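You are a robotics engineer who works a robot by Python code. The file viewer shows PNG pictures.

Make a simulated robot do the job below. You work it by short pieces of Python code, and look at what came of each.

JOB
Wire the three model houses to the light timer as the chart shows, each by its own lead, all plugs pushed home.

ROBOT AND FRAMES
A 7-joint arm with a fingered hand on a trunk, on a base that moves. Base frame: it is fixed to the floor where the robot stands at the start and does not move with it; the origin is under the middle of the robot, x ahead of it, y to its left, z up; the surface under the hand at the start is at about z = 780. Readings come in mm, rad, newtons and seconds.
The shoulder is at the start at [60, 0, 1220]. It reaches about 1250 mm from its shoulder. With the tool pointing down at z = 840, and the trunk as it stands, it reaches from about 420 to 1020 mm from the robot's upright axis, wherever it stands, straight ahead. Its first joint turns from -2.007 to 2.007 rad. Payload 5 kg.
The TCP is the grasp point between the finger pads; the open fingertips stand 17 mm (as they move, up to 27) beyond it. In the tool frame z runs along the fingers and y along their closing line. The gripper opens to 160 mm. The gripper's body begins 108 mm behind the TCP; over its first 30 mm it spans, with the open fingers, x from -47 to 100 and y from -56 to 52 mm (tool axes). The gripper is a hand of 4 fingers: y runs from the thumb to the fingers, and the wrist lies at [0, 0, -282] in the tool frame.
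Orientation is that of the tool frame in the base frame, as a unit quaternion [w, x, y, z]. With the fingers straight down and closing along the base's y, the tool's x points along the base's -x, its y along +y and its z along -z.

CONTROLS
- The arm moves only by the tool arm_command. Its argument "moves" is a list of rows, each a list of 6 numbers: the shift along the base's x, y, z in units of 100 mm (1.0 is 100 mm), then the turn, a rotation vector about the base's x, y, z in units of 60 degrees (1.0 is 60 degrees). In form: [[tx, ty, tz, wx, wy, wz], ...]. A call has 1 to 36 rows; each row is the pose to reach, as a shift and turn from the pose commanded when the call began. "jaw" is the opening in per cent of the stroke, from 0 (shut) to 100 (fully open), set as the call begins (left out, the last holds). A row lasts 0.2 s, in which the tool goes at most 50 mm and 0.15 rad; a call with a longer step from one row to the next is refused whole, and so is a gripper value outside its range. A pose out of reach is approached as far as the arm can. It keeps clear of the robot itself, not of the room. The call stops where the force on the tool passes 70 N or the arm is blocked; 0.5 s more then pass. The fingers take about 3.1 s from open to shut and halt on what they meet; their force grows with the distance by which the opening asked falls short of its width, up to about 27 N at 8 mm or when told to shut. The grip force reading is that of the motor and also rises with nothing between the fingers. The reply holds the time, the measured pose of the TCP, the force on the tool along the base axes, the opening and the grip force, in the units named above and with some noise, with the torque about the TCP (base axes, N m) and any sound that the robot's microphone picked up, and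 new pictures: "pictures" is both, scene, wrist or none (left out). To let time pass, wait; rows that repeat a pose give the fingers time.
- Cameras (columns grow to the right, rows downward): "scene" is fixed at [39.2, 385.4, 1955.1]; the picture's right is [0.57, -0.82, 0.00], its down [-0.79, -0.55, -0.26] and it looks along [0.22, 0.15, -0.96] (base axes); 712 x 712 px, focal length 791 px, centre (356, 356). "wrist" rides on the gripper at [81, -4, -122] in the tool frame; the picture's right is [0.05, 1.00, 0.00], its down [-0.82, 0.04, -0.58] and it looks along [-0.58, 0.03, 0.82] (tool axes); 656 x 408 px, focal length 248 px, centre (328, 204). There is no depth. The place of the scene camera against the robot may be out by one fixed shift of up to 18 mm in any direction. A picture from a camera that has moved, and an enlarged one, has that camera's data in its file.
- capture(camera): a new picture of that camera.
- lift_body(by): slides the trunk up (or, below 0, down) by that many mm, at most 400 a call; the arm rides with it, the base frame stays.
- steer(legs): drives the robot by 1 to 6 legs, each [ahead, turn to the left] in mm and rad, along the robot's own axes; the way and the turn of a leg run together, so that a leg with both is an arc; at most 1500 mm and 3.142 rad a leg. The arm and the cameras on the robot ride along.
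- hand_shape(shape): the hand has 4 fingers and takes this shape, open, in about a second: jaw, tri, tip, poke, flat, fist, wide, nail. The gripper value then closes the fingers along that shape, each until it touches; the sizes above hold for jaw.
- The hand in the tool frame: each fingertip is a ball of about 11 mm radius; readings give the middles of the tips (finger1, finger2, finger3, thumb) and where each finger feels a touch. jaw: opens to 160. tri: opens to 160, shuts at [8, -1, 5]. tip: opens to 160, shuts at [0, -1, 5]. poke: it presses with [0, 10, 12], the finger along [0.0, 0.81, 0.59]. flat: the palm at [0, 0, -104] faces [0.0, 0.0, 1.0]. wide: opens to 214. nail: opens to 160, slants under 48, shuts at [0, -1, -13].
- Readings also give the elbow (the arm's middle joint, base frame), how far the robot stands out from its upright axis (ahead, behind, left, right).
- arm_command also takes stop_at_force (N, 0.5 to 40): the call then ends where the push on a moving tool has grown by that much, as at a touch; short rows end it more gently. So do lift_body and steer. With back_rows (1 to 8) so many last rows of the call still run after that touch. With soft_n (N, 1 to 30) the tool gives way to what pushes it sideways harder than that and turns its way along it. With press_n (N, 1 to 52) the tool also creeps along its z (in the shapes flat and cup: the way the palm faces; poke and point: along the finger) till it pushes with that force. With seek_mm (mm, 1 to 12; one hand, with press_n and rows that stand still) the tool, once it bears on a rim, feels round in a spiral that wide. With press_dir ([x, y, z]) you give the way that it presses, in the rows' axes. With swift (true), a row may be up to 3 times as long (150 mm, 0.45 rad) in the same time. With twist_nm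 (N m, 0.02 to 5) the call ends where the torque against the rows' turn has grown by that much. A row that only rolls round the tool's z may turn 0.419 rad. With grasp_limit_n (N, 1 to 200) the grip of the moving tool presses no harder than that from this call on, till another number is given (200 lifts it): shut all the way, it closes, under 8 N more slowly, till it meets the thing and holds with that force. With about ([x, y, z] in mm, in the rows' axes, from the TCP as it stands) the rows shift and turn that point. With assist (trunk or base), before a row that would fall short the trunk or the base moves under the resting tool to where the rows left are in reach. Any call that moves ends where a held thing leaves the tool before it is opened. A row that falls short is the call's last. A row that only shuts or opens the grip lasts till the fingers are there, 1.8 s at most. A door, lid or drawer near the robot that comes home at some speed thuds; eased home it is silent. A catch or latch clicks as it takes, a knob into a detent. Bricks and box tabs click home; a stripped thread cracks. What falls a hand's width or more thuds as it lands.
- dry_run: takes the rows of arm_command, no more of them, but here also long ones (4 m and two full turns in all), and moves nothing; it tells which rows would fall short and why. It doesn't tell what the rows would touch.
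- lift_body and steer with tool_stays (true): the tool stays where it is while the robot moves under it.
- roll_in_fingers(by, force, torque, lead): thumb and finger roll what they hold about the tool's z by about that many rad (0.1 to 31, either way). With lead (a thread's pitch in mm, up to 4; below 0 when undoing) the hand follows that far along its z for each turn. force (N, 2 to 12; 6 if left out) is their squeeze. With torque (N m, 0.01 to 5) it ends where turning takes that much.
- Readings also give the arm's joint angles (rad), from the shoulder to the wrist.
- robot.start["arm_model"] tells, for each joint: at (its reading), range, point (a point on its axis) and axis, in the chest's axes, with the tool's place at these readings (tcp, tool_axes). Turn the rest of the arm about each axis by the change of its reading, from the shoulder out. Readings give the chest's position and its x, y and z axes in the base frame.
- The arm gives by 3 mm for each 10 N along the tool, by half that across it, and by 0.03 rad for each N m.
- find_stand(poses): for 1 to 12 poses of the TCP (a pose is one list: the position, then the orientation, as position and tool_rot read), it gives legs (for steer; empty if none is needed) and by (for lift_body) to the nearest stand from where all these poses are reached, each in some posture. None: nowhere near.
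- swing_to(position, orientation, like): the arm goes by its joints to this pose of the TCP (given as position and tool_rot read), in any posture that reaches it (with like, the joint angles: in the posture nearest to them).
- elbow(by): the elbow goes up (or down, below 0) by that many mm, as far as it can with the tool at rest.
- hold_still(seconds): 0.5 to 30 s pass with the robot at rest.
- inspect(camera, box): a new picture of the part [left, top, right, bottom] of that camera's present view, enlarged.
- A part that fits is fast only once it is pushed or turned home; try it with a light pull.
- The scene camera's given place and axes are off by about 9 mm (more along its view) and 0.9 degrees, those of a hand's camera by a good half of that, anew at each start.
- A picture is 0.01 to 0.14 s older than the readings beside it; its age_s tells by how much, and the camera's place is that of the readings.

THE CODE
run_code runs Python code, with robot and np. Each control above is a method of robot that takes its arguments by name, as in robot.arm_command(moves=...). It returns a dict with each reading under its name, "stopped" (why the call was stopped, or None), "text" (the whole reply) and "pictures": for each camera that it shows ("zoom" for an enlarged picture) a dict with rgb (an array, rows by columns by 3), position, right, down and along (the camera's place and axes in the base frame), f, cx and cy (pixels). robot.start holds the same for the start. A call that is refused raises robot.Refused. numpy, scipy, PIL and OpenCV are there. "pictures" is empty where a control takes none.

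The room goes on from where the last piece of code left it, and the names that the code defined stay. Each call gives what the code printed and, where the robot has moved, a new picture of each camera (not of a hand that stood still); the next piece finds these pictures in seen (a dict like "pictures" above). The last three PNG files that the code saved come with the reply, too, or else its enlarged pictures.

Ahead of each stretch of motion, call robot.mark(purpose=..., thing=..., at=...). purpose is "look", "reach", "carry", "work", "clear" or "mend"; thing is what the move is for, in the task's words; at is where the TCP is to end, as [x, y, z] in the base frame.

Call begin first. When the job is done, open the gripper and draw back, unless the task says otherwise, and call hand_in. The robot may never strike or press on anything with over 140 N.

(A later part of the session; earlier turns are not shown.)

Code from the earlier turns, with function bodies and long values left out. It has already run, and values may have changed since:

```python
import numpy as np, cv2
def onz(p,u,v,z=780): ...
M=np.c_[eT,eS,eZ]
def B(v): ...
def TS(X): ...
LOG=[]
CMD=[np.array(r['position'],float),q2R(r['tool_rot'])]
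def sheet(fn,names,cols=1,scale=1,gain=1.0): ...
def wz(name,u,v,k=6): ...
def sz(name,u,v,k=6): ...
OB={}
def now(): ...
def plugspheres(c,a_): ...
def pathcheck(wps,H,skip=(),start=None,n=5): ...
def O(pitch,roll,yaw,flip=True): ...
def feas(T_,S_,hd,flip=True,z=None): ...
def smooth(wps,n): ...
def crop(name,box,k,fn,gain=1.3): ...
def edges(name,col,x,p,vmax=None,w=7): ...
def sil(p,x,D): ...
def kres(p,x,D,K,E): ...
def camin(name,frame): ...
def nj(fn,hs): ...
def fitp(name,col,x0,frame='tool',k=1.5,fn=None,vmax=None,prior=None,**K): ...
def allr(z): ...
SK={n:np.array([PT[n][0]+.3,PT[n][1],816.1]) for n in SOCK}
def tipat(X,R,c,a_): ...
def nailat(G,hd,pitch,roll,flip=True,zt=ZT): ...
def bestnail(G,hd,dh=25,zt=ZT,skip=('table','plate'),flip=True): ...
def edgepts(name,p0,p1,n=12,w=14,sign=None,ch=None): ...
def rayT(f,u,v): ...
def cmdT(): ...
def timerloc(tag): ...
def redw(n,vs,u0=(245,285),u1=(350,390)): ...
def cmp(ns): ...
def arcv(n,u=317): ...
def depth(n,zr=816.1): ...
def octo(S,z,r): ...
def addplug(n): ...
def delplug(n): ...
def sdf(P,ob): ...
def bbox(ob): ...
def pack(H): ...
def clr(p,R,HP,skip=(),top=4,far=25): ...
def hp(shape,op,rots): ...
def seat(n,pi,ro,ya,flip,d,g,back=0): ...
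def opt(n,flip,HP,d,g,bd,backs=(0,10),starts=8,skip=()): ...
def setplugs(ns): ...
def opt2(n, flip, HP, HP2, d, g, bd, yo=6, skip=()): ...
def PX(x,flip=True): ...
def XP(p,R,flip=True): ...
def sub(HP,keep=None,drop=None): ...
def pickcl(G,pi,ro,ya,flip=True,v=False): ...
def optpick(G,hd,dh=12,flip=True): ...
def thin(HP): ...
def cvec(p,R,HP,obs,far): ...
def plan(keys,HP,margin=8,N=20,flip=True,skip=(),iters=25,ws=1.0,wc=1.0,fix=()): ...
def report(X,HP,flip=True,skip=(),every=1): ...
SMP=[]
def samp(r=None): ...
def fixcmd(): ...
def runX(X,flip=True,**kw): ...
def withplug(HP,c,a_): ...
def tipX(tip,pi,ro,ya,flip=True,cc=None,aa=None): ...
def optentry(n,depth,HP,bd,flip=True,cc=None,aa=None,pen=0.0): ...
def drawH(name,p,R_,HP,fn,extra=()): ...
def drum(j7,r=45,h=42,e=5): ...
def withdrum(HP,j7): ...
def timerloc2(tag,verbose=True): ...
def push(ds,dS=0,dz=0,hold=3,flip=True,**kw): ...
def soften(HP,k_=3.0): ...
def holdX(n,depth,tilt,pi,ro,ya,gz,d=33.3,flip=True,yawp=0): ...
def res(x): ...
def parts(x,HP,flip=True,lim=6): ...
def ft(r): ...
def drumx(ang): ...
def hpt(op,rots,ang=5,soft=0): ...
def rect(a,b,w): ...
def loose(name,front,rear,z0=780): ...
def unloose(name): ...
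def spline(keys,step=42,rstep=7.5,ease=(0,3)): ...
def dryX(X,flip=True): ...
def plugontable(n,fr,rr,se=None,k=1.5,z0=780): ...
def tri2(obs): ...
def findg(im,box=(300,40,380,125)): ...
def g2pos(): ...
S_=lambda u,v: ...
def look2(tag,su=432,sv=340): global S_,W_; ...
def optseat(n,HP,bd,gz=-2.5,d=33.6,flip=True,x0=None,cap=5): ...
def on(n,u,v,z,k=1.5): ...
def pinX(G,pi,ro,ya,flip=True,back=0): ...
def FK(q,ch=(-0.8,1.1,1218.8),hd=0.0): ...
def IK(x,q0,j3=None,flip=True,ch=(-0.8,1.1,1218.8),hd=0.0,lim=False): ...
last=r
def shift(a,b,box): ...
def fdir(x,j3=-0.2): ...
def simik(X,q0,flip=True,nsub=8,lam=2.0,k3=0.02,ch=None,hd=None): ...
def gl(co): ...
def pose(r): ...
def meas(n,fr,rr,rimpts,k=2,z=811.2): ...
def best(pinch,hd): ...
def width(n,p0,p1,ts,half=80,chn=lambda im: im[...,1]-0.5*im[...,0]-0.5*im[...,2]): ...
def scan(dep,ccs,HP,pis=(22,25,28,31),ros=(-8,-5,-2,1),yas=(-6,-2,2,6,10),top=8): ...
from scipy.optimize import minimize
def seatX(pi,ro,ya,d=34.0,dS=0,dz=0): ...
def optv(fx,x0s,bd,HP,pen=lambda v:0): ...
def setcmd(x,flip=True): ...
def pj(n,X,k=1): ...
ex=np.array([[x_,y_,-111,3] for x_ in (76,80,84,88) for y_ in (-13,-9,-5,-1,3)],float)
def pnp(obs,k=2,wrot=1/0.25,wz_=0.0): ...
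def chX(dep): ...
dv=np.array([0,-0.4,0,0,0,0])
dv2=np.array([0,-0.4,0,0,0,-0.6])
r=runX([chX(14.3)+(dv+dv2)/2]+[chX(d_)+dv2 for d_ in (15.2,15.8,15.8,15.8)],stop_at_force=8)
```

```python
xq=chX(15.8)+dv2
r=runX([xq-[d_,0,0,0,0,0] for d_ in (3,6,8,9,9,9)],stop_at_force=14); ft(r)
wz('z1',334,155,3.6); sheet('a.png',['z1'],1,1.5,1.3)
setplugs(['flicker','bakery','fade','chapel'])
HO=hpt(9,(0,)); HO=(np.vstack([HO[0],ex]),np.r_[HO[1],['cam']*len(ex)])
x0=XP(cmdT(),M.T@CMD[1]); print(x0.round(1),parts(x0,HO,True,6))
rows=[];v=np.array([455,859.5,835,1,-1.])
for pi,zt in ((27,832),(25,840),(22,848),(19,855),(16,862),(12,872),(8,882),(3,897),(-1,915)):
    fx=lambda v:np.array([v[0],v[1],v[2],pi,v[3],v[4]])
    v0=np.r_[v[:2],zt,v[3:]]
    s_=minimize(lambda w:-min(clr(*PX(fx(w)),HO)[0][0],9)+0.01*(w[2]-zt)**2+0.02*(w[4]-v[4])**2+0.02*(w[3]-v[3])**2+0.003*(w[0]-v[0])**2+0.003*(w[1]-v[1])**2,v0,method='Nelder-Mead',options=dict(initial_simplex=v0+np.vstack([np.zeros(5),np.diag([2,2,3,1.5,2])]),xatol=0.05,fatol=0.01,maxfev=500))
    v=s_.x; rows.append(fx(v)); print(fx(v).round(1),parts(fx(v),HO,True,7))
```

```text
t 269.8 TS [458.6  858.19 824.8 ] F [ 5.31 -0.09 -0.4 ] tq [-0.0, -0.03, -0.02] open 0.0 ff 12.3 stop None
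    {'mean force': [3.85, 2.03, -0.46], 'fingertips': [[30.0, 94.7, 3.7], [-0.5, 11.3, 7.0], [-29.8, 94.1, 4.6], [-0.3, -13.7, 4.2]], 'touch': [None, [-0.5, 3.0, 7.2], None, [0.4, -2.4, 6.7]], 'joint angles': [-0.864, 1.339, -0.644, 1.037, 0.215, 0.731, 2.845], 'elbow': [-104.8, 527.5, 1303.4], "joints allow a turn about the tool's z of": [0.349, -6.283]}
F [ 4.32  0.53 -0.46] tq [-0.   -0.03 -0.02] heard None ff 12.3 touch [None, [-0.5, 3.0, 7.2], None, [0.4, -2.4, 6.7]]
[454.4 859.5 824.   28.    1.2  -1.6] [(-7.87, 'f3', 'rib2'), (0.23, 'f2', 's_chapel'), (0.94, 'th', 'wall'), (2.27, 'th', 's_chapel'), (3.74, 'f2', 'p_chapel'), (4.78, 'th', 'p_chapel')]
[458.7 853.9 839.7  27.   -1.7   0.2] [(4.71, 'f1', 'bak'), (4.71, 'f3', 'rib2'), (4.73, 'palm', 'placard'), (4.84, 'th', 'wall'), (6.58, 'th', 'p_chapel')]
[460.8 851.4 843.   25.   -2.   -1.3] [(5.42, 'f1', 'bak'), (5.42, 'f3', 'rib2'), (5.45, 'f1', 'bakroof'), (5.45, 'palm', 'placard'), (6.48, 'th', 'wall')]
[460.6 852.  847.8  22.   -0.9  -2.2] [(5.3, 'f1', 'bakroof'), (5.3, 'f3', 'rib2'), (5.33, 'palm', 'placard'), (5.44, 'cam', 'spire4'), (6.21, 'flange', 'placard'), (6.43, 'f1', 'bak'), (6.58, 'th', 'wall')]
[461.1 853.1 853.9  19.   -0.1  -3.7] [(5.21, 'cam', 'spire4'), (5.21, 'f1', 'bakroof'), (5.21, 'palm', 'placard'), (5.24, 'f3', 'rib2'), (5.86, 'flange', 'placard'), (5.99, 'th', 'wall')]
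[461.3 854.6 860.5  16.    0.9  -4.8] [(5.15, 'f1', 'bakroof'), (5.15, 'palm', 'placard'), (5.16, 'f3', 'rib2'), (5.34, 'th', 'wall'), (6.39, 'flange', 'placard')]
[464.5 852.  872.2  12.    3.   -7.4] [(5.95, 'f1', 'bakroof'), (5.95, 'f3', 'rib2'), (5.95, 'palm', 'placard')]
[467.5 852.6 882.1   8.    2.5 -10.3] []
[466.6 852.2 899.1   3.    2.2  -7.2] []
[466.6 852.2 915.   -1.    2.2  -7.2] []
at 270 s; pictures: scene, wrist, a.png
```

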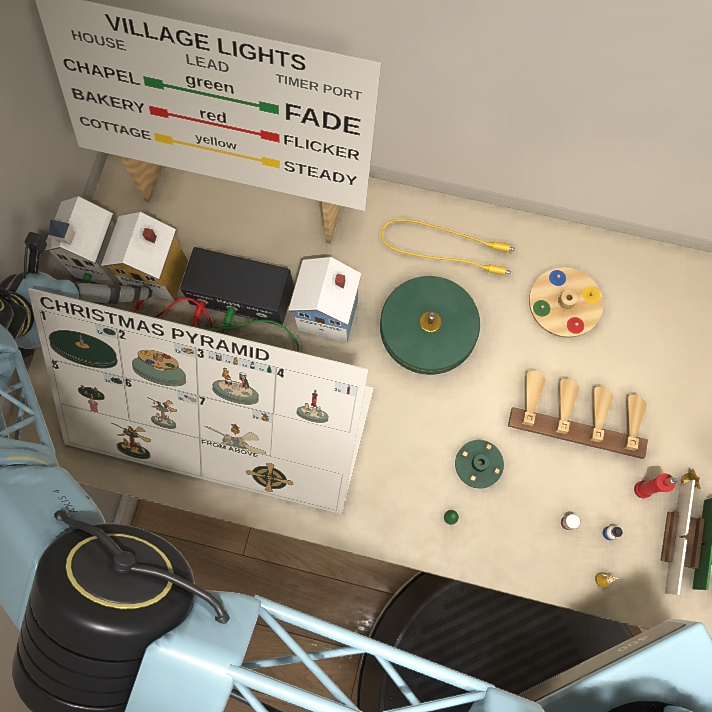

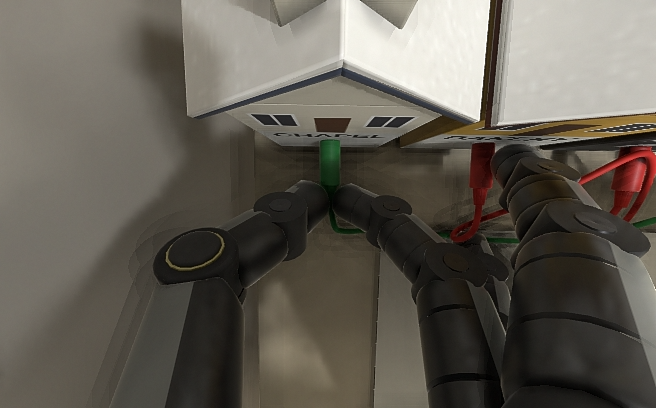

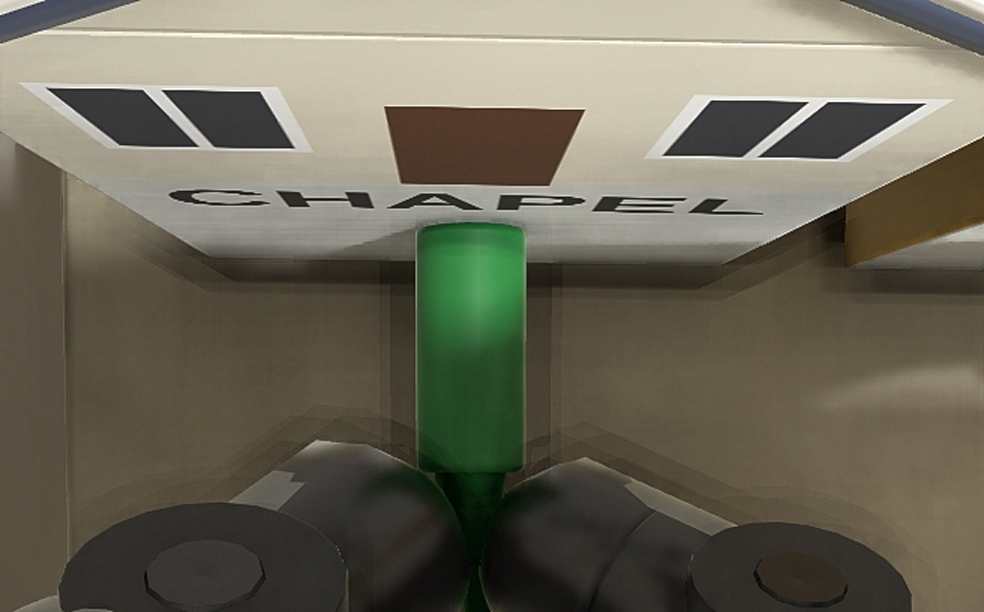

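```python
xn=np.array([457.6,859.2,824.2,28,1.2,-1.4])
XE=[xn,xn+[0.2,-0.1,4,0,-0.2,0.2],np.array([458.2,858.3,833.5,27.6,0,-0.6]),np.array([459.3,855,840,26.6,-1.4,-0.5]),np.array([460.6,852.3,844.5,24.3,-1.7,-1.4]),np.array([460.8,852.4,850.5,21,-0.6,-2.7]),np.array([461.2,853.8,857.5,17.6,0.4,-4.2]),np.array([462.7,853.5,866,14,1.9,-6.0]),np.array([465.5,852.4,876.5,10.3,2.7,-8.3]),np.array([467,852.3,889,6,2.4,-8.8]),np.array([466.6,852,904,2,2.2,-7.5])]
report([x0]+XE,HO)
xY=np.array([648,292,930,0,-2,-68.])
XF=spline([XE[-1],[466,850,940,-2,1,-6],[468,835,985,-2,0,-5],[480,740,1005,0,0,-6],[505,560,1000,0,0,-15],[560,400,975,0,0,-40],xY],step=42,ease=(2,3)); print(len(XF))
report(XF,HO); dryX(XE[2::2]+list(XF))
print(parts(xY,hp('nail',160,(0,)),True,25))
```

```text
0 [454.4, 859.5, 824.0, 28.0, 1.2, -1.6] [(-7.87, 'f3', 'rib2'), (0.23, 'f2', 's_chapel')] mid -6.09
1 [457.6, 859.2, 824.2, 28.0, 1.2, -1.4] [(-4.49, 'f3', 'rib2'), (0.5, 'f2', 's_chapel')] mid -3.65
2 [457.8, 859.1, 828.2, 28.0, 1.0, -1.2] [(-2.79, 'f3', 'rib2'), (1.32, 'th', 'wall')] mid -1.05
3 [458.2, 858.3, 833.5, 27.6, 0.0, -0.6] [(0.77, 'f3', 'rib2'), (1.54, 'th', 'wall')] mid 2.46
4 [459.3, 855.0, 840.0, 26.6, -1.4, -0.5] [(3.73, 'th', 'wall'), (4.34, 'f3', 'rib2')] mid 4.78
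5 [460.6, 852.3, 844.5, 24.3, -1.7, -1.4] [(5.14, 'palm', 'placard'), (5.16, 'f1', 'bakroof')] mid 4.97
6 [460.8, 852.4, 850.5, 21.0, -0.6, -2.7] [(4.92, 'f1', 'bakroof'), (4.97, 'palm', 'placard')] mid 4.85
7 [461.2, 853.8, 857.5, 17.6, 0.4, -4.2] [(4.84, 'palm', 'placard'), (5.04, 'f1', 'bakroof')] mid 5.12
8 [462.7, 853.5, 866.0, 14.0, 1.9, -6.0] [(5.35, 'f1', 'bakroof'), (5.41, 'f3', 'rib2')] mid 5.64
9 [465.5, 852.4, 876.5, 10.3, 2.7, -8.3] [(5.83, 'f1', 'bakroof'), (6.38, 'palm', 'placard')] mid 5.73
10 [467.0, 852.3, 889.0, 6.0, 2.4, -8.8] [(6.88, 'f1', 'bakroof'), (7.55, 'palm', 'placard')] mid 7.33
11 [466.6, 852.0, 904.0, 2.0, 2.2, -7.5] [(9.61, 'th', 'chaproof'), (10.44, 'th', 'wall')] mid 7.33
20
0 [466.3, 851.7, 917.3, 0.2, 1.7, -6.9] [(10.43, 'th', 'chaproof'), (10.47, 'th', 'wall')] mid 11.21
1 [466.0, 849.5, 943.7, -2.2, 0.9, -5.9] [(11.94, 'th', 'wall'), (14.27, 'th', 'chaproof')] mid 17.45
2 [467.6, 837.6, 981.3, -2.1, 0.1, -5.0] [(22.95, 'th', 'wall'), (24.04, 'f3', 'placard')] mid 24.59
3 [471.9, 805.3, 1002.3, -1.0, -0.2, -5.0] [(25.54, 'f3', 'placard'), (41.8, 'th', 'spire2')] mid 25
4 [476.9, 766.0, 1005.7, -0.3, -0.1, -5.5] [(25, '', '')] mid 25
5 [481.6, 726.5, 1004.6, 0.1, 0.0, -6.3] [(25, '', '')] mid 25
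6 [486.2, 687.0, 1003.6, 0.3, 0.1, -7.3] [(25, '', '')] mid 25
7 [491.1, 647.5, 1003.0, 0.3, 0.1, -8.8] [(25, '', '')] mid 75.41
8 [496.6, 608.1, 1002.1, 0.2, 0.0, -11.0] [(72.44, 'f3', 'rib1')] mid 72.68
9 [503.3, 568.9, 1000.5, 0.0, -0.0, -14.1] [(76.51, 'f3', 'rib1')] mid 84.31
10 [511.5, 530.1, 997.7, -0.1, 0.0, -18.4] [(25, '', '')] mid 64.48
11 [521.7, 491.8, 993.4, -0.1, 0.1, -23.5] [(60.04, 'cam', 'chart')] mid 57.25
12 [534.4, 454.5, 987.6, -0.1, 0.2, -29.5] [(25, '', '')] mid 25
13 [550.0, 418.7, 980.0, -0.0, 0.1, -36.1] [(61.06, 'palm', 'chart')] mid 25
14 [568.9, 385.6, 970.5, 0.0, -0.1, -43.2] [(45.0, 'th', 'chart')] mid 25
15 [590.0, 356.3, 959.8, 0.0, -0.6, -50.3] [(25, '', '')] mid 25
16 [612.7, 329.6, 948.2, 0.0, -1.1, -57.4] [(25, '', '')] mid 25
17 [630.2, 310.6, 939.1, 0.0, -1.5, -62.7] [(25, '', '')] mid 25
18 [642.1, 298.2, 933.1, 0.0, -1.8, -66.2] [(25, '', '')] mid 25
19 [648.0, 292.0, 930.0, 0.0, -2.0, -68.0] [(25, '', '')] mid 25
every row is in reach
fingertips at the last pose, as now bent (base frame): [[453.0, 414.0, 930.0], [494.0, 493.0, 924.0], [413.0, 459.0, 929.0], [512.0, 510.0, 926.0]]
[(18.09, 'th', 'back')]
at 270 s; pictures: scene, wrist
```

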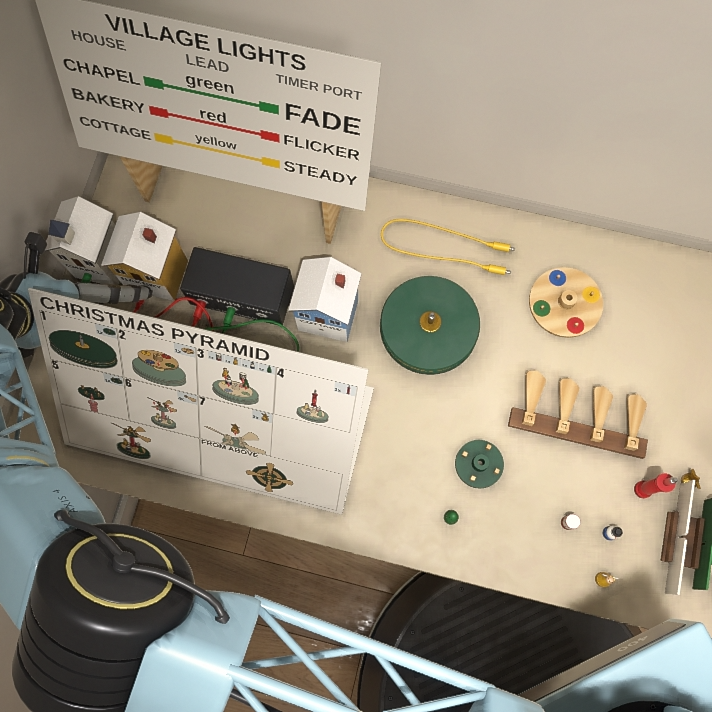

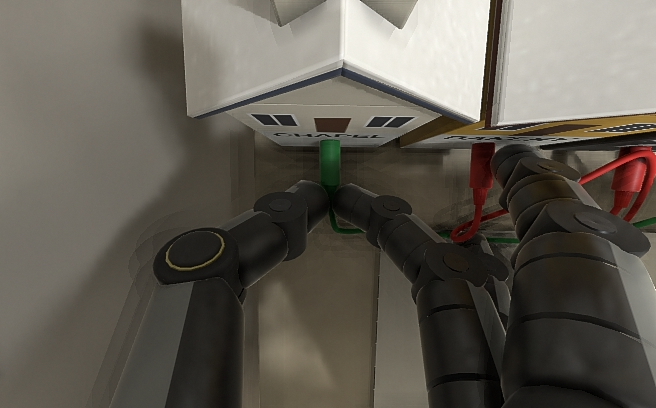

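```python
robot.mark(purpose='clear',thing='green lead plug in the CHAPEL socket',at=[float(v) for v in B(XE[-1][:3])])
r=runX(XE,jaw=6,stop_at_force=9); samp(last)
```

```text
t 273.8 TS [463.99 850.69 906.6 ] F [ 0.12  0.6  -0.3 ] tq [0.0, 0.0, -0.02] open 10.1 ff 0.1 stop None
    {'fingertips': [[30.5, 125.0, -14.7], [0.3, 16.2, 5.9], [-30.2, 124.6, -15.2], [-0.1, -18.0, 4.8]], 'joint angles': [-0.59, 1.203, -0.393, 0.908, 0.4, 1.044, 2.628], 'elbow': [19.3, 533.0, 1365.3], "joints allow a turn about the tool's z of": [0.524, -6.109]}
n 2 last [-2.3 -0.8  4.3 -0.1 -0.2 -0.1] [-2.6 -1.3  2.6 -0.   0.  -0.1] mean [-2.46 -1.07  3.46 -0.04 -0.09 -0.08]
at 274 s; pictures: scene, wrist
```

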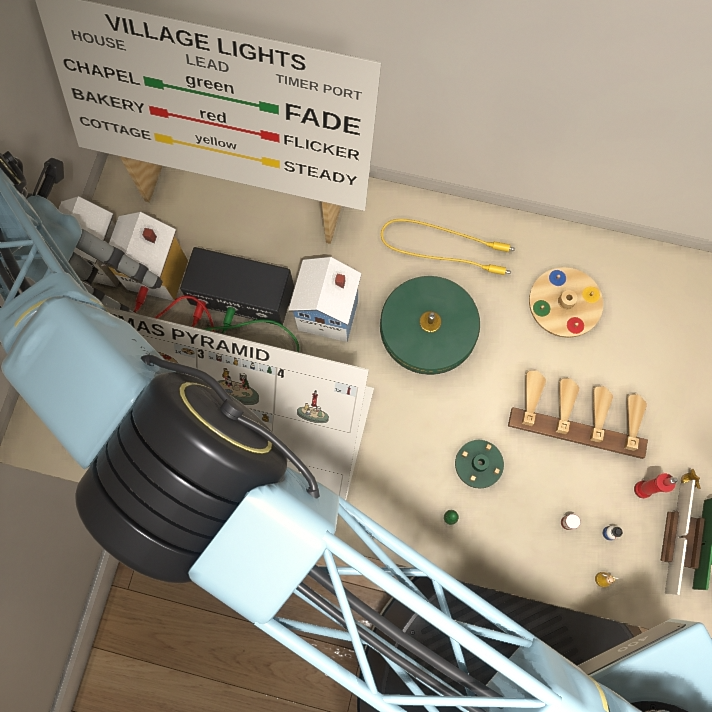

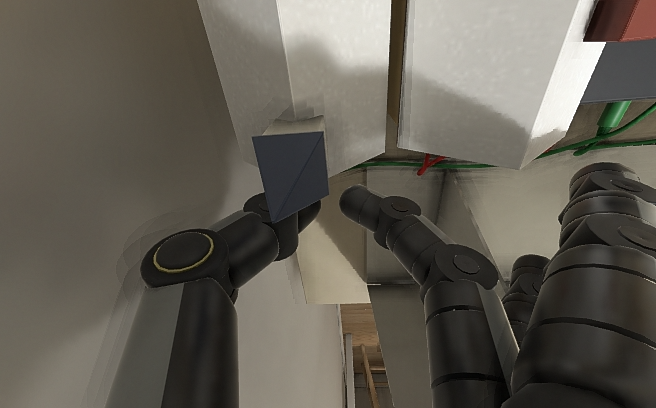

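```python
setcmd(XE[-1]+np.array([-1.8,-0.8,2.5,0,0,0])); SMP.clear()
robot.mark(purpose='reach',thing='a plug of the yellow lead',at=[float(v) for v in B((664,281,781))])
r=runX(XF); samp(last)
sz('s1',190,290,2.4); sheet('a.png',['s1'],1,1.6,1.4)
wz('n1',350,90,3); sheet('b.png',['n1'],1,2,1.1)
```

```text
t 278.3 TS [648.85 290.89 925.8 ] F [ 0.33 -0.55  0.4 ] tq [0.04, 0.01, 0.03] open 10.1 ff 0.1 stop None
    {'fingertips': [[30.5, 125.0, -14.7], [0.3, 16.2, 5.9], [-30.2, 124.6, -15.2], [-0.1, -18.0, 4.8]], 'joint angles': [-0.164, 0.833, -0.6, 1.808, 0.665, 0.75, 2.625], 'elbow': [195.4, 410.3, 1531.5], "joints allow a turn about the tool's z of": [0.698, -6.283]}
n 2 last [-0.5 -0.7 -2.6  0.2 -0.   0.1] [ 0.8 -1.1 -4.2  0.2  0.1  0.3] mean [ 0.15 -0.9  -3.39  0.2   0.04  0.21]
at 278 s; pictures: scene, wrist, a.png, b.png
```

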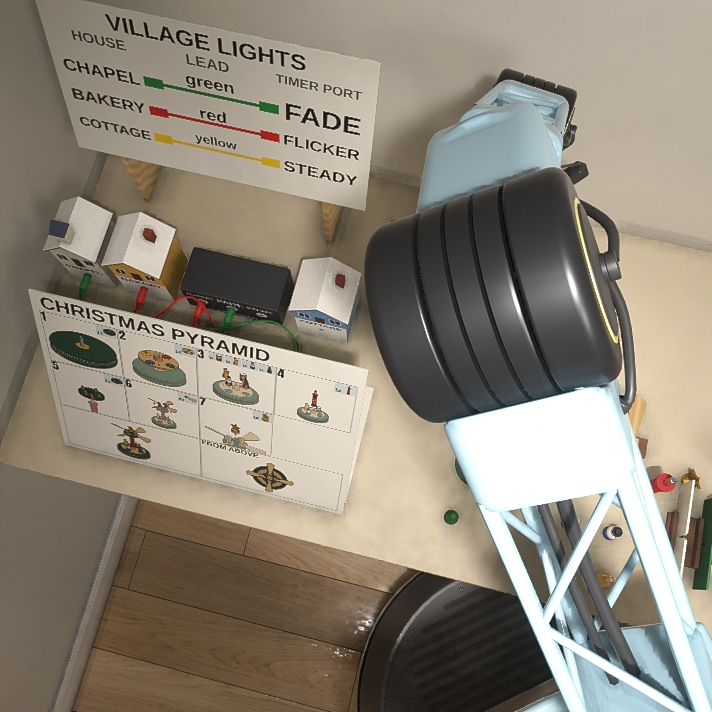

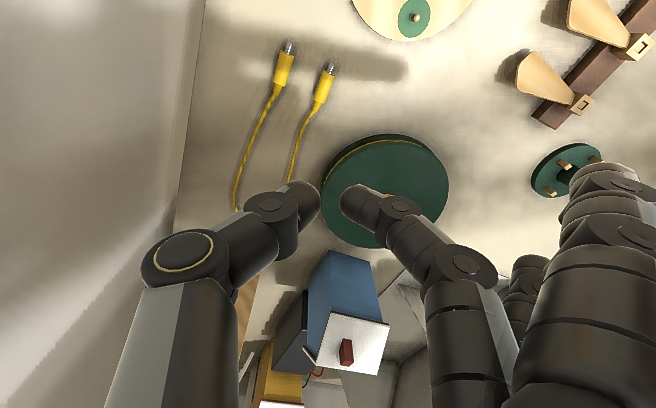

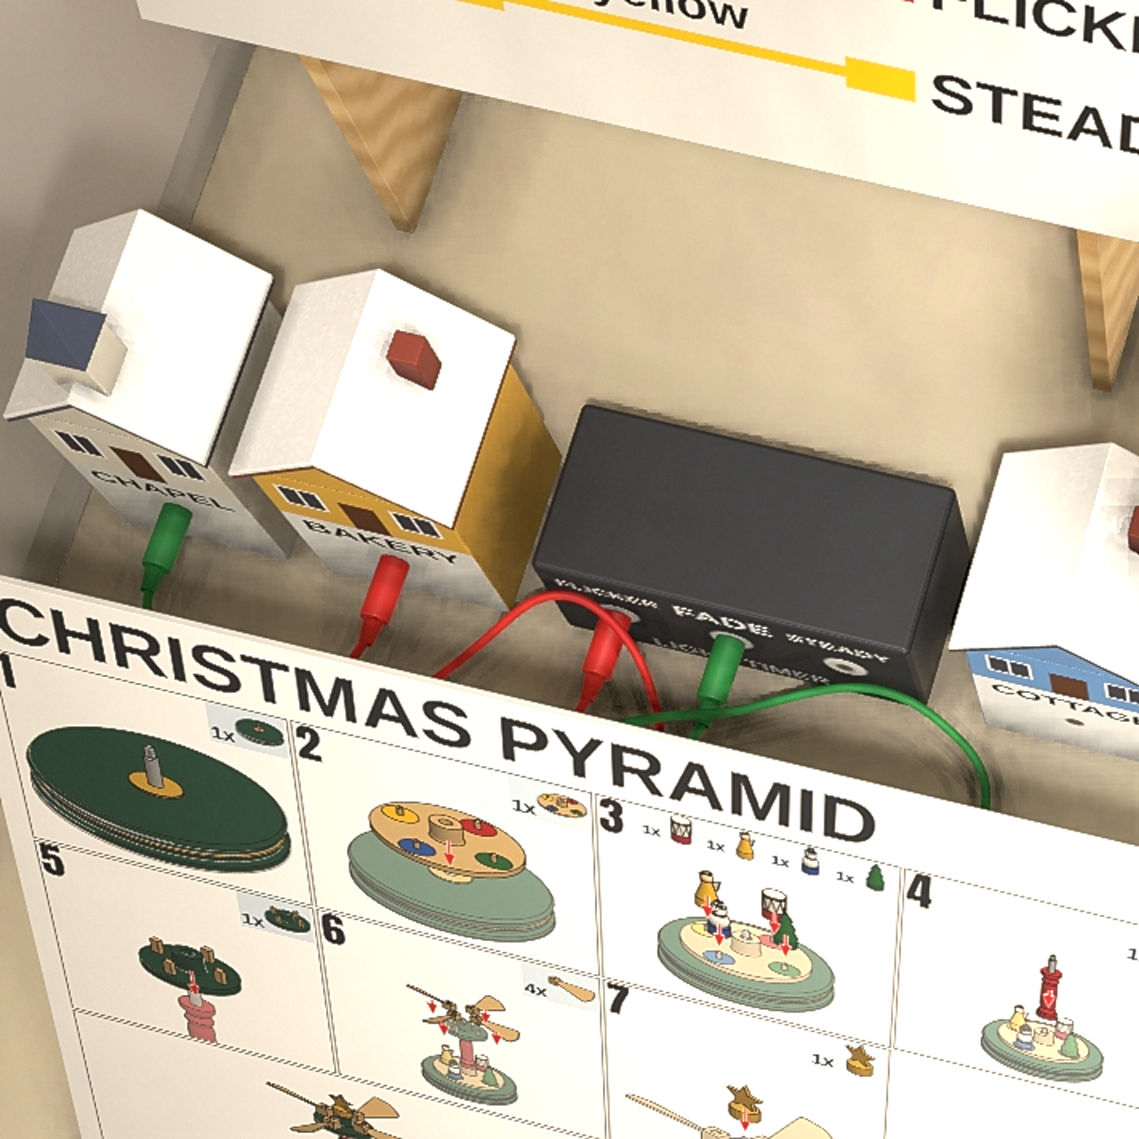

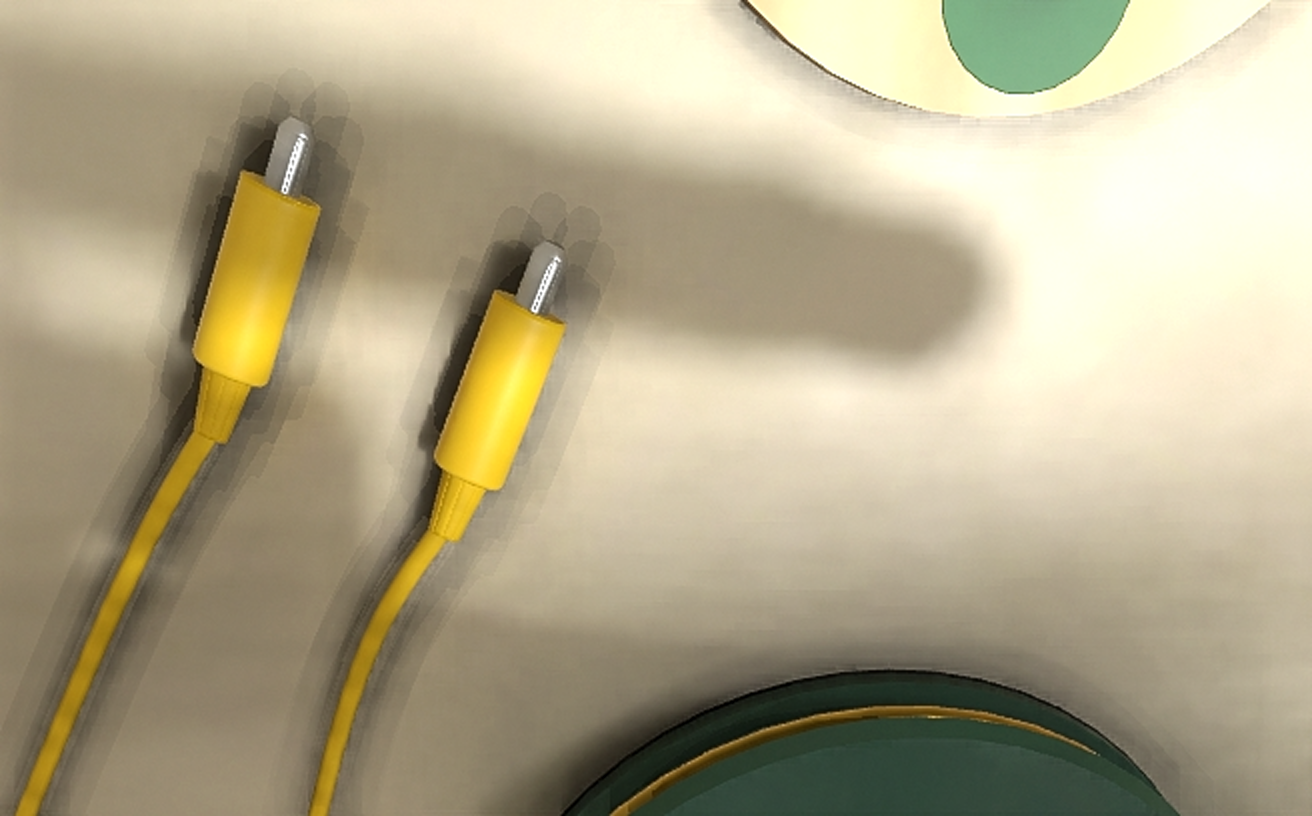

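```python
setcmd(xY+np.array([0.2,-0.8,-2.8,0.1,0,0.1])); SMP.clear()
for nm,fr,rr in (('far',(280,190),(230,370)),('near',(529,308),(468,474))):
    a=on('n1',*fr,786,2);b=on('n1',*rr,786,2);u_=(a-b)/np.linalg.norm(a-b);print(nm,a.round(1),b.round(1),np.linalg.norm(a-b).round(1),np.degrees(np.arctan2(u_[1],u_[0])).round(1))
print(XP(*now()).round(1))
# cord length from the start picture
p0s=robot.start['pictures']['scene']
cord=[(728,366),(700,355),(660,340),(625,330),(595,328),(578,337),(572,351),(578,366),(595,377),(630,386),(665,390),(700,396),(722,402)]
Pc_=np.array([TS(onz(p0s,u/1.5,v/1.5,783)) for u,v in cord]); print(Pc_[[0,6,-1]].round(0),np.linalg.norm(np.diff(Pc_,axis=0),axis=1).sum())
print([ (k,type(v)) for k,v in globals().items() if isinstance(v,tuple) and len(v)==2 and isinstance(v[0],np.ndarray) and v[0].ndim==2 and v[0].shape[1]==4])
for op,rot in ((2,0),(2,14),(2,17),(13,0)):
    H_=hp('nail',op,(rot,)); 
    print(op,rot,[(nm,H_[0][H_[1]==nm][np.argmax(H_[0][H_[1]==nm][:,2])].round(1).tolist()) for nm in ('f1','f2','th')])
print([ (r_['fingertips'],r_['finger_force'],r_.get('heard')) for r_ in [ (l if isinstance(l,dict) else l[-1]) for l in LOG] if isinstance(r_,dict) and r_.get('heard')])
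```

```text
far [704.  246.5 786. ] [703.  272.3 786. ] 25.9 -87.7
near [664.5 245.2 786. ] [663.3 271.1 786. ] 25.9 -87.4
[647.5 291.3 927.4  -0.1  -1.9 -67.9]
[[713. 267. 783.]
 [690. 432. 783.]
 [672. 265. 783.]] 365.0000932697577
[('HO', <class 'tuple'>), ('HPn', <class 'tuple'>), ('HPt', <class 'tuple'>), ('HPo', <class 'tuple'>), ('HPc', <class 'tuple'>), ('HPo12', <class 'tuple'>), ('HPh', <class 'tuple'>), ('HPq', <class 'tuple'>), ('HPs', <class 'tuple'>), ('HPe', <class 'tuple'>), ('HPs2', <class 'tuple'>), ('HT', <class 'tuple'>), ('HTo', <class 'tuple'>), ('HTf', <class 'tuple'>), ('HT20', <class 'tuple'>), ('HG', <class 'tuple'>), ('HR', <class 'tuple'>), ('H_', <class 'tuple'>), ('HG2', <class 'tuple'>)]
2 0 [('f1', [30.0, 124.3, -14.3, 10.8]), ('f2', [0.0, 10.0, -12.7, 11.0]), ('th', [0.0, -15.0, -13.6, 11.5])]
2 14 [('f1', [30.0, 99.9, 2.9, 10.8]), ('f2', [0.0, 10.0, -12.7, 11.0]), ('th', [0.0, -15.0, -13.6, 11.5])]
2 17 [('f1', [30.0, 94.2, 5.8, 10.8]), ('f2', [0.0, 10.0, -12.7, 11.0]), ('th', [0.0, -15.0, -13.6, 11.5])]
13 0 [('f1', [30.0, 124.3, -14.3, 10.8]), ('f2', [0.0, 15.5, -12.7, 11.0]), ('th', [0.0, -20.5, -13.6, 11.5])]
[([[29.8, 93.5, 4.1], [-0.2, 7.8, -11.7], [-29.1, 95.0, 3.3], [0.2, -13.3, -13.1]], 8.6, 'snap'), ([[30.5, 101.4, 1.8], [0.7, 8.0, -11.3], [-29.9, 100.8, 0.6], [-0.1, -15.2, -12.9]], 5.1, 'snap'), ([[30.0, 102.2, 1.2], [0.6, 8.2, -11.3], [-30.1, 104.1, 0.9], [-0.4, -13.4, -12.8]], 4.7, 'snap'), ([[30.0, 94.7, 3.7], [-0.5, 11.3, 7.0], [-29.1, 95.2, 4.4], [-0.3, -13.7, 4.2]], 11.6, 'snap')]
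at 278 s; pictures: none, as the robot has not moved
```

```python
def HN(rot,j7,op=2): 
    H_=withdrum(hp('nail',op,(rot,)),j7); return (np.vstack([H_[0],ex]),np.r_[H_[1],['cam']*len(ex)])
def seatN(n,pi,ro,ya,flip,d=34.0):
    R_=PX(np.array([0,0,0,pi,ro,ya],float),flip)[1]
    return np.r_[np.array(SK[n])+[-d,0,0]-R_@np.array([0,-2.5,-5.0]),pi,ro,ya]
print(SK)
RES={}
for n,flip,j7 in (('steady',True,2.3),('steady',False,-0.8),('cottage',True,2.2),('cottage',False,-0.9)):
    for rot in (13,17):
        H_=HN(rot,j7); 
        for yb in (6,12):
            best_=None
            for x0_ in ((0,0,0),(3,15,4),(3,-14,-4),(-5,-8,-4),(-5,25,4)):
                s_=minimize(lambda v:-min(clr(*PX(seatN(n,*v,flip),flip),H_)[0][0],8),x0_,method='Nelder-Mead',bounds=[(-12,10),(-40,40),(-yb,yb)],options=dict(initial_simplex=np.array(x0_)+np.vstack([np.zeros(3),np.diag([3,5,1.9])]),xatol=0.1,fatol=0.03,maxfev=150))
                if best_ is None or s_.fun<best_.fun: best_=s_
            x=seatN(n,*best_.x,flip); RES[n,flip,rot,yb]=x; print(n,flip,rot,yb,x.round(1),parts(x,H_,flip,6))
```

```text
{'cottage': array([495.28, 495.02, 816.1 ]), 'steady': array([495.2, 587.4, 816.1]), 'fade': array([495.2, 633.4, 816.1]), 'flicker': array([495.2, 679.4, 816.1]), 'bakery': array([494.79, 770.1 , 816.1 ]), 'chapel': array([494.68, 860.25, 816.1 ])}
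steady True 13 6 [461.6 584.6 811.3   6.5  -3.3  -2.9] [(-1.76, 'f1', 'cot'), (-1.75, 'f3', 'rib1'), (-1.73, 'th', 's_fade'), (-1.63, 'f1', 'cotroof'), (-1.32, 'th', 'p_fade'), (2.34, 'wrist', 'placard'), (3.04, 'link6', 'placard')]
steady True 13 12 [461.6 584.6 811.3   6.5  -3.3  -2.9] [(-1.76, 'f1', 'cot'), (-1.75, 'f3', 'rib1'), (-1.73, 'th', 's_fade'), (-1.63, 'f1', 'cotroof'), (-1.32, 'th', 'p_fade'), (2.34, 'wrist', 'placard'), (3.04, 'link6', 'placard')]
steady True 17 6 [461.3 585.4 810.9   3.1   5.6  -6. ] [(-0.82, 'f1', 'cotroof'), (-0.82, 'f3', 'rib1'), (-0.77, 'f3', 'plate'), (2.0, 'f1', 'cot'), (2.85, 'th', 'p_fade'), (3.53, 'f3', 'table'), (4.6, 'th', 's_fade')]
steady True 17 12 [460.8 585.4 810.9   0.4   4.8 -12. ] [(1.87, 'f3', 'plate'), (1.87, 'th', 'p_fade'), (1.89, 'f1', 'cotroof'), (3.49, 'f3', 'rib1'), (4.42, 'th', 's_fade')]
steady False 13 6 [461.3 591.  811.8   5.9  12.7   6. ] [(3.07, 'f3', 'timer'), (3.12, 'palm', 'cotroof'), (3.16, 'wrist', 'placard')]
steady False 13 12 [461.  590.9 811.7   5.8  11.5  11.3] []
steady False 17 6 [461.4 591.1 811.9   6.5  14.1   6. ] [(0.5, 'palm', 'cotroof'), (0.56, 'f3', 'p_flicker'), (0.57, 'wrist', 'placard'), (1.95, 'f3', 'timer'), (5.79, 'link6', 'placard')]
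steady False 17 12 [461.1 591.1 811.9   7.1  14.1  11.9] [(1.47, 'f3', 'p_flicker'), (1.5, 'palm', 'cotroof'), (1.69, 'wrist', 'placard'), (4.31, 'f3', 's_flicker')]
cottage True 13 6 [461.4 491.2 812.    5.5 -15.6  -5.9] [(3.25, 'palm', 'cotroof'), (3.25, 'wrist', 'placard'), (3.59, 'f1', 'cotroof')]
cottage True 13 12 [461.1 491.1 812.1   5.2 -18.   -8.5] [(4.38, 'palm', 'cotroof'), (4.38, 'wrist', 'placard'), (4.51, 'f1', 'cotroof')]
cottage True 17 6 [461.5 491.7 811.6   5.9  -9.5  -5.9] [(2.58, 'palm', 'cotroof'), (2.59, 'wrist', 'placard'), (4.28, 'f1', 'cotroof')]
cottage True 17 12 [461.5 491.7 811.6   5.8  -9.4  -5.2] [(2.57, 'palm', 'cotroof'), (2.63, 'wrist', 'placard'), (3.68, 'f1', 'cotroof')]
cottage False 13 6 [461.4 498.7 811.9   6.1  13.7   6. ] [(3.41, 'f3', 'timer'), (3.53, 'palm', 'cotroof'), (3.6, 'wrist', 'placard'), (4.94, 'f3', 'cotroof')]
cottage False 13 12 [461.  499.  812.2   6.3  19.1  11.3] [(5.06, 'palm', 'cotroof'), (5.07, 'wrist', 'placard')]
cottage False 17 6 [461.5 498.4 811.6   7.   10.    6. ] [(2.15, 'f3', 'timer'), (2.22, 'link6', 'placard'), (2.3, 'cam', 'rib1'), (2.64, 'wrist', 'placard'), (2.86, 'palm', 'cotroof'), (5.31, 'cam', 'placard'), (5.34, 'f3', 'cotroof')]
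cottage False 17 12 [461.3 498.7 811.9   6.2  14.    7.5] [(3.65, 'palm', 'cotroof'), (3.72, 'wrist', 'placard'), (3.78, 'f3', 'timer'), (3.91, 'f3', 'cotroof')]
at 278 s; pictures: none, as the robot has not moved
```

```python
loose('yfar',(704.3,237.3),(702.6,283))
print(OB['yfar'])
Gy=np.array([663.3,271.1])+9.3*np.array([np.cos(np.radians(92.6)),np.sin(np.radians(92.6))]); print(Gy)
HNo=hp('nail',16,(0,)); HNc=hp('nail',3,(6,13))
def nopt(H_): return sub(H_,drop=('th','f2'))
for ya in (-82,-76,-70,-64):
    for ro in (-3,-6):
        for pi in (0,-5):
            x=np.array([*Gy,780+8*abs(np.sin(np.radians(ro))),pi,ro,ya])
            p_,R_=PX(x)
            print(ya,ro,pi,'open',clr(p_,R_,HNo,skip=('table',))[:3],'shut',clr(p_,R_,HNc,skip=('table',))[:2],'idle-table',clr(p_,R_,sub(HNo,keep=('f1','f3')))[:1])
```

```text
Traceback (most recent call last):
  File "code248", line 2, in <module>
    print(OB['yfar'])
          ~~^^^^^^^^
KeyError: 'yfar'
at 278 s; pictures: none, as the robot has not moved
```

```python
print([ (k,OB[k]) for k in OB if 'yfar' in k])
Gy=np.array([663.3,271.1])+9.3*np.array([np.cos(np.radians(92.6)),np.sin(np.radians(92.6))]); print(Gy)
HNo=hp('nail',16,(0,)); HNc=hp('nail',3,(6,13))
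for ya in (-82,-76,-70,-64):
    for ro in (-3,-6):
        for pi in (0,-5):
            x=np.array([*Gy,780+8*abs(np.sin(np.radians(ro))),pi,ro,ya])
            p_,R_=PX(x)
            print(ya,ro,pi,'open',clr(p_,R_,HNo,skip=('table',))[:3],'shut',clr(p_,R_,HNc,skip=('table',))[:2],'idle-table',clr(p_,R_,sub(HNo,keep=('f1','f3')))[:1])
```

```text
[('l_yfar', (2, 780, 791.5, [(np.float64(700.3027646808196), np.float64(237.15130634480073)), (np.float64(699.3362559220243), np.float64(263.13333591947355)), (np.float64(707.3307265603851), np.float64(263.4307232298721)), (np.float64(708.2972353191803), np.float64(237.4486936551993))])), ('ls_yfar', (2, 780, 789.3, [(np.float64(700.8352191667169), np.float64(263.1890960401733)), (np.float64(700.4634850287188), np.float64(273.18218433812433)), (np.float64(705.4600291776943), np.float64(273.3680514071234)), (np.float64(705.8317633156925), np.float64(263.37496310917237))]))]
[662.88 280.39]
-82 -3 0 open [(-13.6, 'f3', 'disc'), (2.32, 'th', 'ls_yfar'), (11.02, 'th', 'l_yfar')] shut [(-22.21, 'f3', 'disc'), (2.67, 'th', 'ls_yfar')] idle-table [(-13.6, 'f3', 'disc')]
-82 -3 -5 open [(-11.04, 'f3', 'disc'), (0.99, 'th', 'ls_yfar'), (9.61, 'th', 'l_yfar')] shut [(-21.07, 'f3', 'disc'), (1.23, 'th', 'ls_yfar')] idle-table [(-11.04, 'f3', 'disc')]
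-82 -6 0 open [(-6.75, 'f3', 'disc'), (1.71, 'th', 'ls_yfar'), (10.82, 'th', 'l_yfar')] shut [(-21.71, 'f3', 'disc'), (1.8, 'th', 'ls_yfar')] idle-table [(-6.75, 'f3', 'disc')]
-82 -6 -5 open [(-4.2, 'f3', 'disc'), (0.33, 'th', 'ls_yfar'), (9.45, 'th', 'l_yfar')] shut [(-22.6, 'f3', 'disc'), (0.27, 'th', 'ls_yfar')] idle-table [(-4.2, 'f3', 'disc')]
-76 -3 0 open [(-13.6, 'f3', 'disc'), (5.71, 'th', 'ls_yfar'), (14.25, 'th', 'l_yfar')] shut [(-22.21, 'f3', 'disc'), (6.23, 'th', 'ls_yfar')] idle-table [(-13.6, 'f3', 'disc')]
-76 -3 -5 open [(-11.04, 'f3', 'disc'), (4.33, 'th', 'ls_yfar'), (12.88, 'th', 'l_yfar')] shut [(-21.07, 'f3', 'disc'), (4.81, 'th', 'ls_yfar')] idle-table [(-11.04, 'f3', 'disc')]
-76 -6 0 open [(-6.75, 'f3', 'disc'), (5.3, 'th', 'ls_yfar'), (14.14, 'th', 'l_yfar')] shut [(-21.71, 'f3', 'disc'), (5.67, 'th', 'ls_yfar')] idle-table [(-6.75, 'f3', 'disc')]
-76 -6 -5 open [(-4.2, 'f3', 'disc'), (3.88, 'th', 'ls_yfar'), (12.76, 'th', 'l_yfar')] shut [(-22.6, 'f3', 'disc'), (4.15, 'th', 'ls_yfar')] idle-table [(-4.2, 'f3', 'disc')]
-70 -3 0 open [(-10.66, 'f3', 'disc'), (8.89, 'th', 'ls_yfar'), (17.31, 'th', 'l_yfar')] shut [(-19.31, 'f3', 'disc'), (9.44, 'th', 'ls_yfar')] idle-table [(-10.66, 'f3', 'disc')]
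-70 -3 -5 open [(-8.65, 'f3', 'disc'), (7.56, 'th', 'ls_yfar'), (16.03, 'th', 'l_yfar')] shut [(-18.32, 'f3', 'disc'), (7.96, 'th', 'ls_yfar')] idle-table [(-8.65, 'f3', 'disc')]
-70 -6 0 open [(-6.73, 'f3', 'disc'), (8.56, 'th', 'ls_yfar'), (17.22, 'th', 'l_yfar')] shut [(-18.57, 'f3', 'disc'), (9.03, 'th', 'ls_yfar')] idle-table [(-6.73, 'f3', 'disc')]
-70 -6 -5 open [(-4.05, 'f3', 'disc'), (7.21, 'th', 'ls_yfar'), (15.94, 'th', 'l_yfar')] shut [(-18.33, 'f3', 'disc'), (7.53, 'th', 'ls_yfar')] idle-table [(-4.05, 'f3', 'disc')]
-64 -3 0 open [(-0.41, 'f3', 'disc'), (12.05, 'th', 'ls_yfar'), (20.11, 'th', 'l_yfar')] shut [(-10.29, 'f3', 'disc'), (12.41, 'th', 'ls_yfar')] idle-table [(-0.41, 'f3', 'disc')]
-64 -3 -5 open [(2.24, 'f3', 'disc'), (10.7, 'th', 'ls_yfar'), (18.84, 'th', 'l_yfar')] shut [(-8.63, 'f3', 'disc'), (10.98, 'th', 'ls_yfar')] idle-table [(2.24, 'f3', 'disc')]
-64 -6 0 open [(2.3, 'f3', 'disc'), (11.83, 'th', 'ls_yfar'), (20.06, 'th', 'l_yfar')] shut [(-10.04, 'f3', 'disc'), (12.08, 'th', 'ls_yfar')] idle-table [(2.3, 'f3', 'disc')]
-64 -6 -5 open [(4.71, 'f3', 'disc'), (10.47, 'th', 'ls_yfar'), (18.83, 'th', 'l_yfar')] shut [(-8.47, 'f3', 'disc'), (10.65, 'th', 'ls_yfar')] idle-table [(4.71, 'f3', 'disc')]
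at 278 s; pictures: none, as the robot has not moved
```

```python
m=HNo[1]=='th'; print(HNo[0][m][:12].round(1).tolist()); m=HNo[1]=='f2'; print(HNo[0][m][:12].round(1).tolist())
HN6=hp('nail',3,(8,))
for ya in (-76,-68,-62,-58):
    for ro in (-4,-7,-10):
        x=np.array([*Gy,780+8*abs(np.sin(np.radians(ro))),-4,ro,ya]); p_,R_=PX(x)
        print(ya,ro,'open',clr(p_,R_,HNo,skip=('table',))[:2],'shut',clr(p_,R_,HN6,skip=('table',))[:1],'th-table',clr(p_,R_,sub(HNo,keep=('th',)))[:1],'idle shut',clr(p_,R_,sub(HN6,keep=('f1',)))[:1])
wz('n2',322,105,6); sheet('a.png',['n2'],1,2,1.1)
```

```text
[[0.0, -22.0, -13.6, 11.5], [0.0, -26.2, -14.7, 11.5], [0.0, -30.3, -15.7, 11.5], [0.0, -34.5, -16.8, 11.5], [0.0, -38.7, -17.9, 11.5], [0.0, -42.8, -18.9, 11.5], [0.0, -47.0, -20.0, 13.0], [0.0, -47.0, -20.0, 13.0], [0.0, -49.2, -23.9, 13.0], [0.0, -51.4, -27.8, 13.0], [0.0, -53.7, -31.7, 13.0], [0.0, -55.9, -35.6, 13.0]]
[[0.0, 17.0, -12.7, 11.0], [0.0, 21.8, -13.4, 11.0], [0.0, 26.6, -14.0, 11.0], [0.0, 31.4, -14.7, 11.0], [0.0, 36.2, -15.3, 11.0], [0.0, 41.0, -16.0, 12.0], [0.0, 41.0, -16.0, 12.0], [0.0, 43.3, -19.9, 12.0], [0.0, 45.6, -23.8, 12.0], [0.0, 47.9, -27.7, 12.0], [0.0, 50.2, -31.6, 12.0], [0.0, 52.4, -35.4, 12.0]]
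-76 -4 open [(-9.25, 'f3', 'disc'), (4.44, 'th', 'ls_yfar')] shut [(-20.71, 'f3', 'disc')] th-table [(1.06, 'th', 'table')] idle shut [(-0.88, 'f1', 'table')]
-76 -7 open [(-2.44, 'f3', 'disc'), (4.05, 'th', 'ls_yfar')] shut [(-14.54, 'f3', 'disc')] th-table [(0.26, 'th', 'table')] idle shut [(5.3, 'f1', 'table')]
-76 -10 open [(3.79, 'th', 'ls_yfar'), (4.28, 'f3', 'disc')] shut [(-8.43, 'f3', 'disc')] th-table [(-0.57, 'th', 'table')] idle shut [(11.44, 'f1', 'table')]
-68 -4 open [(-4.73, 'f3', 'disc'), (8.76, 'th', 'ls_yfar')] shut [(-12.67, 'f3', 'disc')] th-table [(1.06, 'th', 'table')] idle shut [(-0.88, 'f1', 'table')]
-68 -7 open [(-1.0, 'f3', 'disc'), (8.48, 'th', 'ls_yfar')] shut [(-11.48, 'f3', 'disc')] th-table [(0.26, 'th', 'table')] idle shut [(5.3, 'f1', 'table')]
-68 -10 open [(4.89, 'f3', 'disc'), (8.3, 'th', 'ls_yfar')] shut [(-8.43, 'f3', 'disc')] th-table [(-0.57, 'th', 'table')] idle shut [(11.44, 'f1', 'table')]
-62 -4 open [(6.02, 'f3', 'disc'), (11.96, 'th', 'ls_yfar')] shut [(-2.45, 'f3', 'disc')] th-table [(1.06, 'th', 'table')] idle shut [(-0.88, 'f1', 'table')]
-62 -7 open [(8.61, 'f3', 'disc'), (11.77, 'th', 'ls_yfar')] shut [(-1.54, 'f3', 'disc')] th-table [(0.26, 'th', 'table')] idle shut [(5.3, 'f1', 'table')]
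-62 -10 open [(11.62, 'th', 'ls_yfar'), (11.74, 'f3', 'disc')] shut [(0.07, 'f3', 'disc')] th-table [(-0.57, 'th', 'table')] idle shut [(11.44, 'f1', 'table')]
-58 -4 open [(10.6, 'f1', 'platter'), (12.99, 'f3', 'disc')] shut [(4.35, 'f3', 'disc')] th-table [(1.06, 'th', 'table')] idle shut [(-0.88, 'f1', 'table')]
-58 -7 open [(12.46, 'f1', 'platter'), (13.69, 'th', 'ls_yfar')] shut [(5.39, 'f3', 'disc')] th-table [(0.26, 'th', 'table')] idle shut [(5.3, 'f1', 'table')]
-58 -10 open [(13.58, 'th', 'ls_yfar'), (14.6, 'f1', 'platter')] shut [(6.86, 'f3', 'disc')] th-table [(-0.57, 'th', 'table')] idle shut [(8.64, 'f1', 'platter')]
at 278 s; pictures: a.png
```

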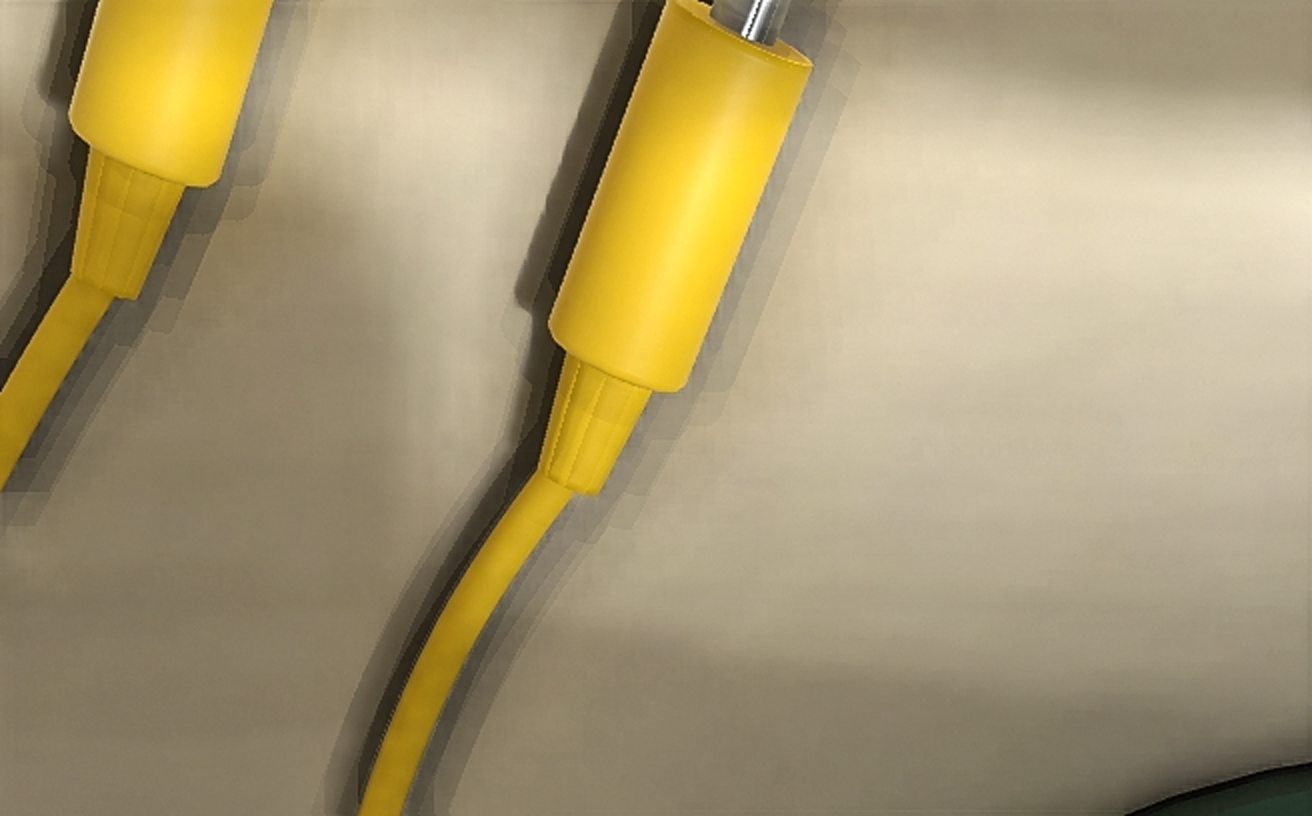

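```python
def nailX(G,z,pi,ro,ya,flip=True):
    R_=PX(np.array([0,0,0,pi,ro,ya],float),flip)[1]
    return np.r_[np.array([G[0],G[1],z])-R_@np.array([0,-2.3,0]),pi,ro,ya]
Gy=np.array([663.3,271.1])+9.0*np.array([np.cos(np.radians(92.6)),np.sin(np.radians(92.6))])
xa=nailX(Gy,800,-3,-4,-60); x0=XP(cmdT(),M.T@CMD[1])
X1=spline([x0,(x0+xa)/2+[2,-2,0,0,0,0],xa],step=10.5,ease=(2,3)); print(len(X1))
worst=99
for i,x in enumerate(X1):
    op=min(160,max(16,160-52*0.2*(i-0.5)))
    pr=parts(np.array(x),hp('nail',op,(0,)),True,14)
    if pr: print(i,np.round(x,0),round(op),pr); worst=min(worst,pr[0][0])
if worst>7:
    r=robot.hand_shape(shape='nail')
    r=runX(X1,jaw=10,grasp_limit_n=5); samp(last)
    wz('n3',335,175,3.2); sheet('a.png',['n3'],1,2,1.1)
```

```text
15
t 282.7 TS [663.3  278.78 801.  ] F [-0.55 -0.33 -0.1 ] tq [-0.02, 0.01, 0.04] open 16.4 ff 0.1 stop None
    {'fingertips': [[28.8, 121.5, -13.4], [0.1, 16.3, -13.0], [-29.6, 124.9, -14.4], [0.1, -21.4, -14.1]], 'joint angles': [-0.005, 1.023, -0.442, 1.703, 0.707, 0.674, 2.442], 'elbow': [273.5, 426.4, 1449.3], "joints allow a turn about the tool's z of": [0.873, -6.283]}
n 2 last [ 1.1  0.9  2.1 -0.3  0.1 -0.3] [ 2.4 -0.2  0.8 -0.2  0.1 -0.4] mean [ 1.77  0.37  1.48 -0.24  0.12 -0.34]
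at 283 s; pictures: scene, wrist, a.png
```

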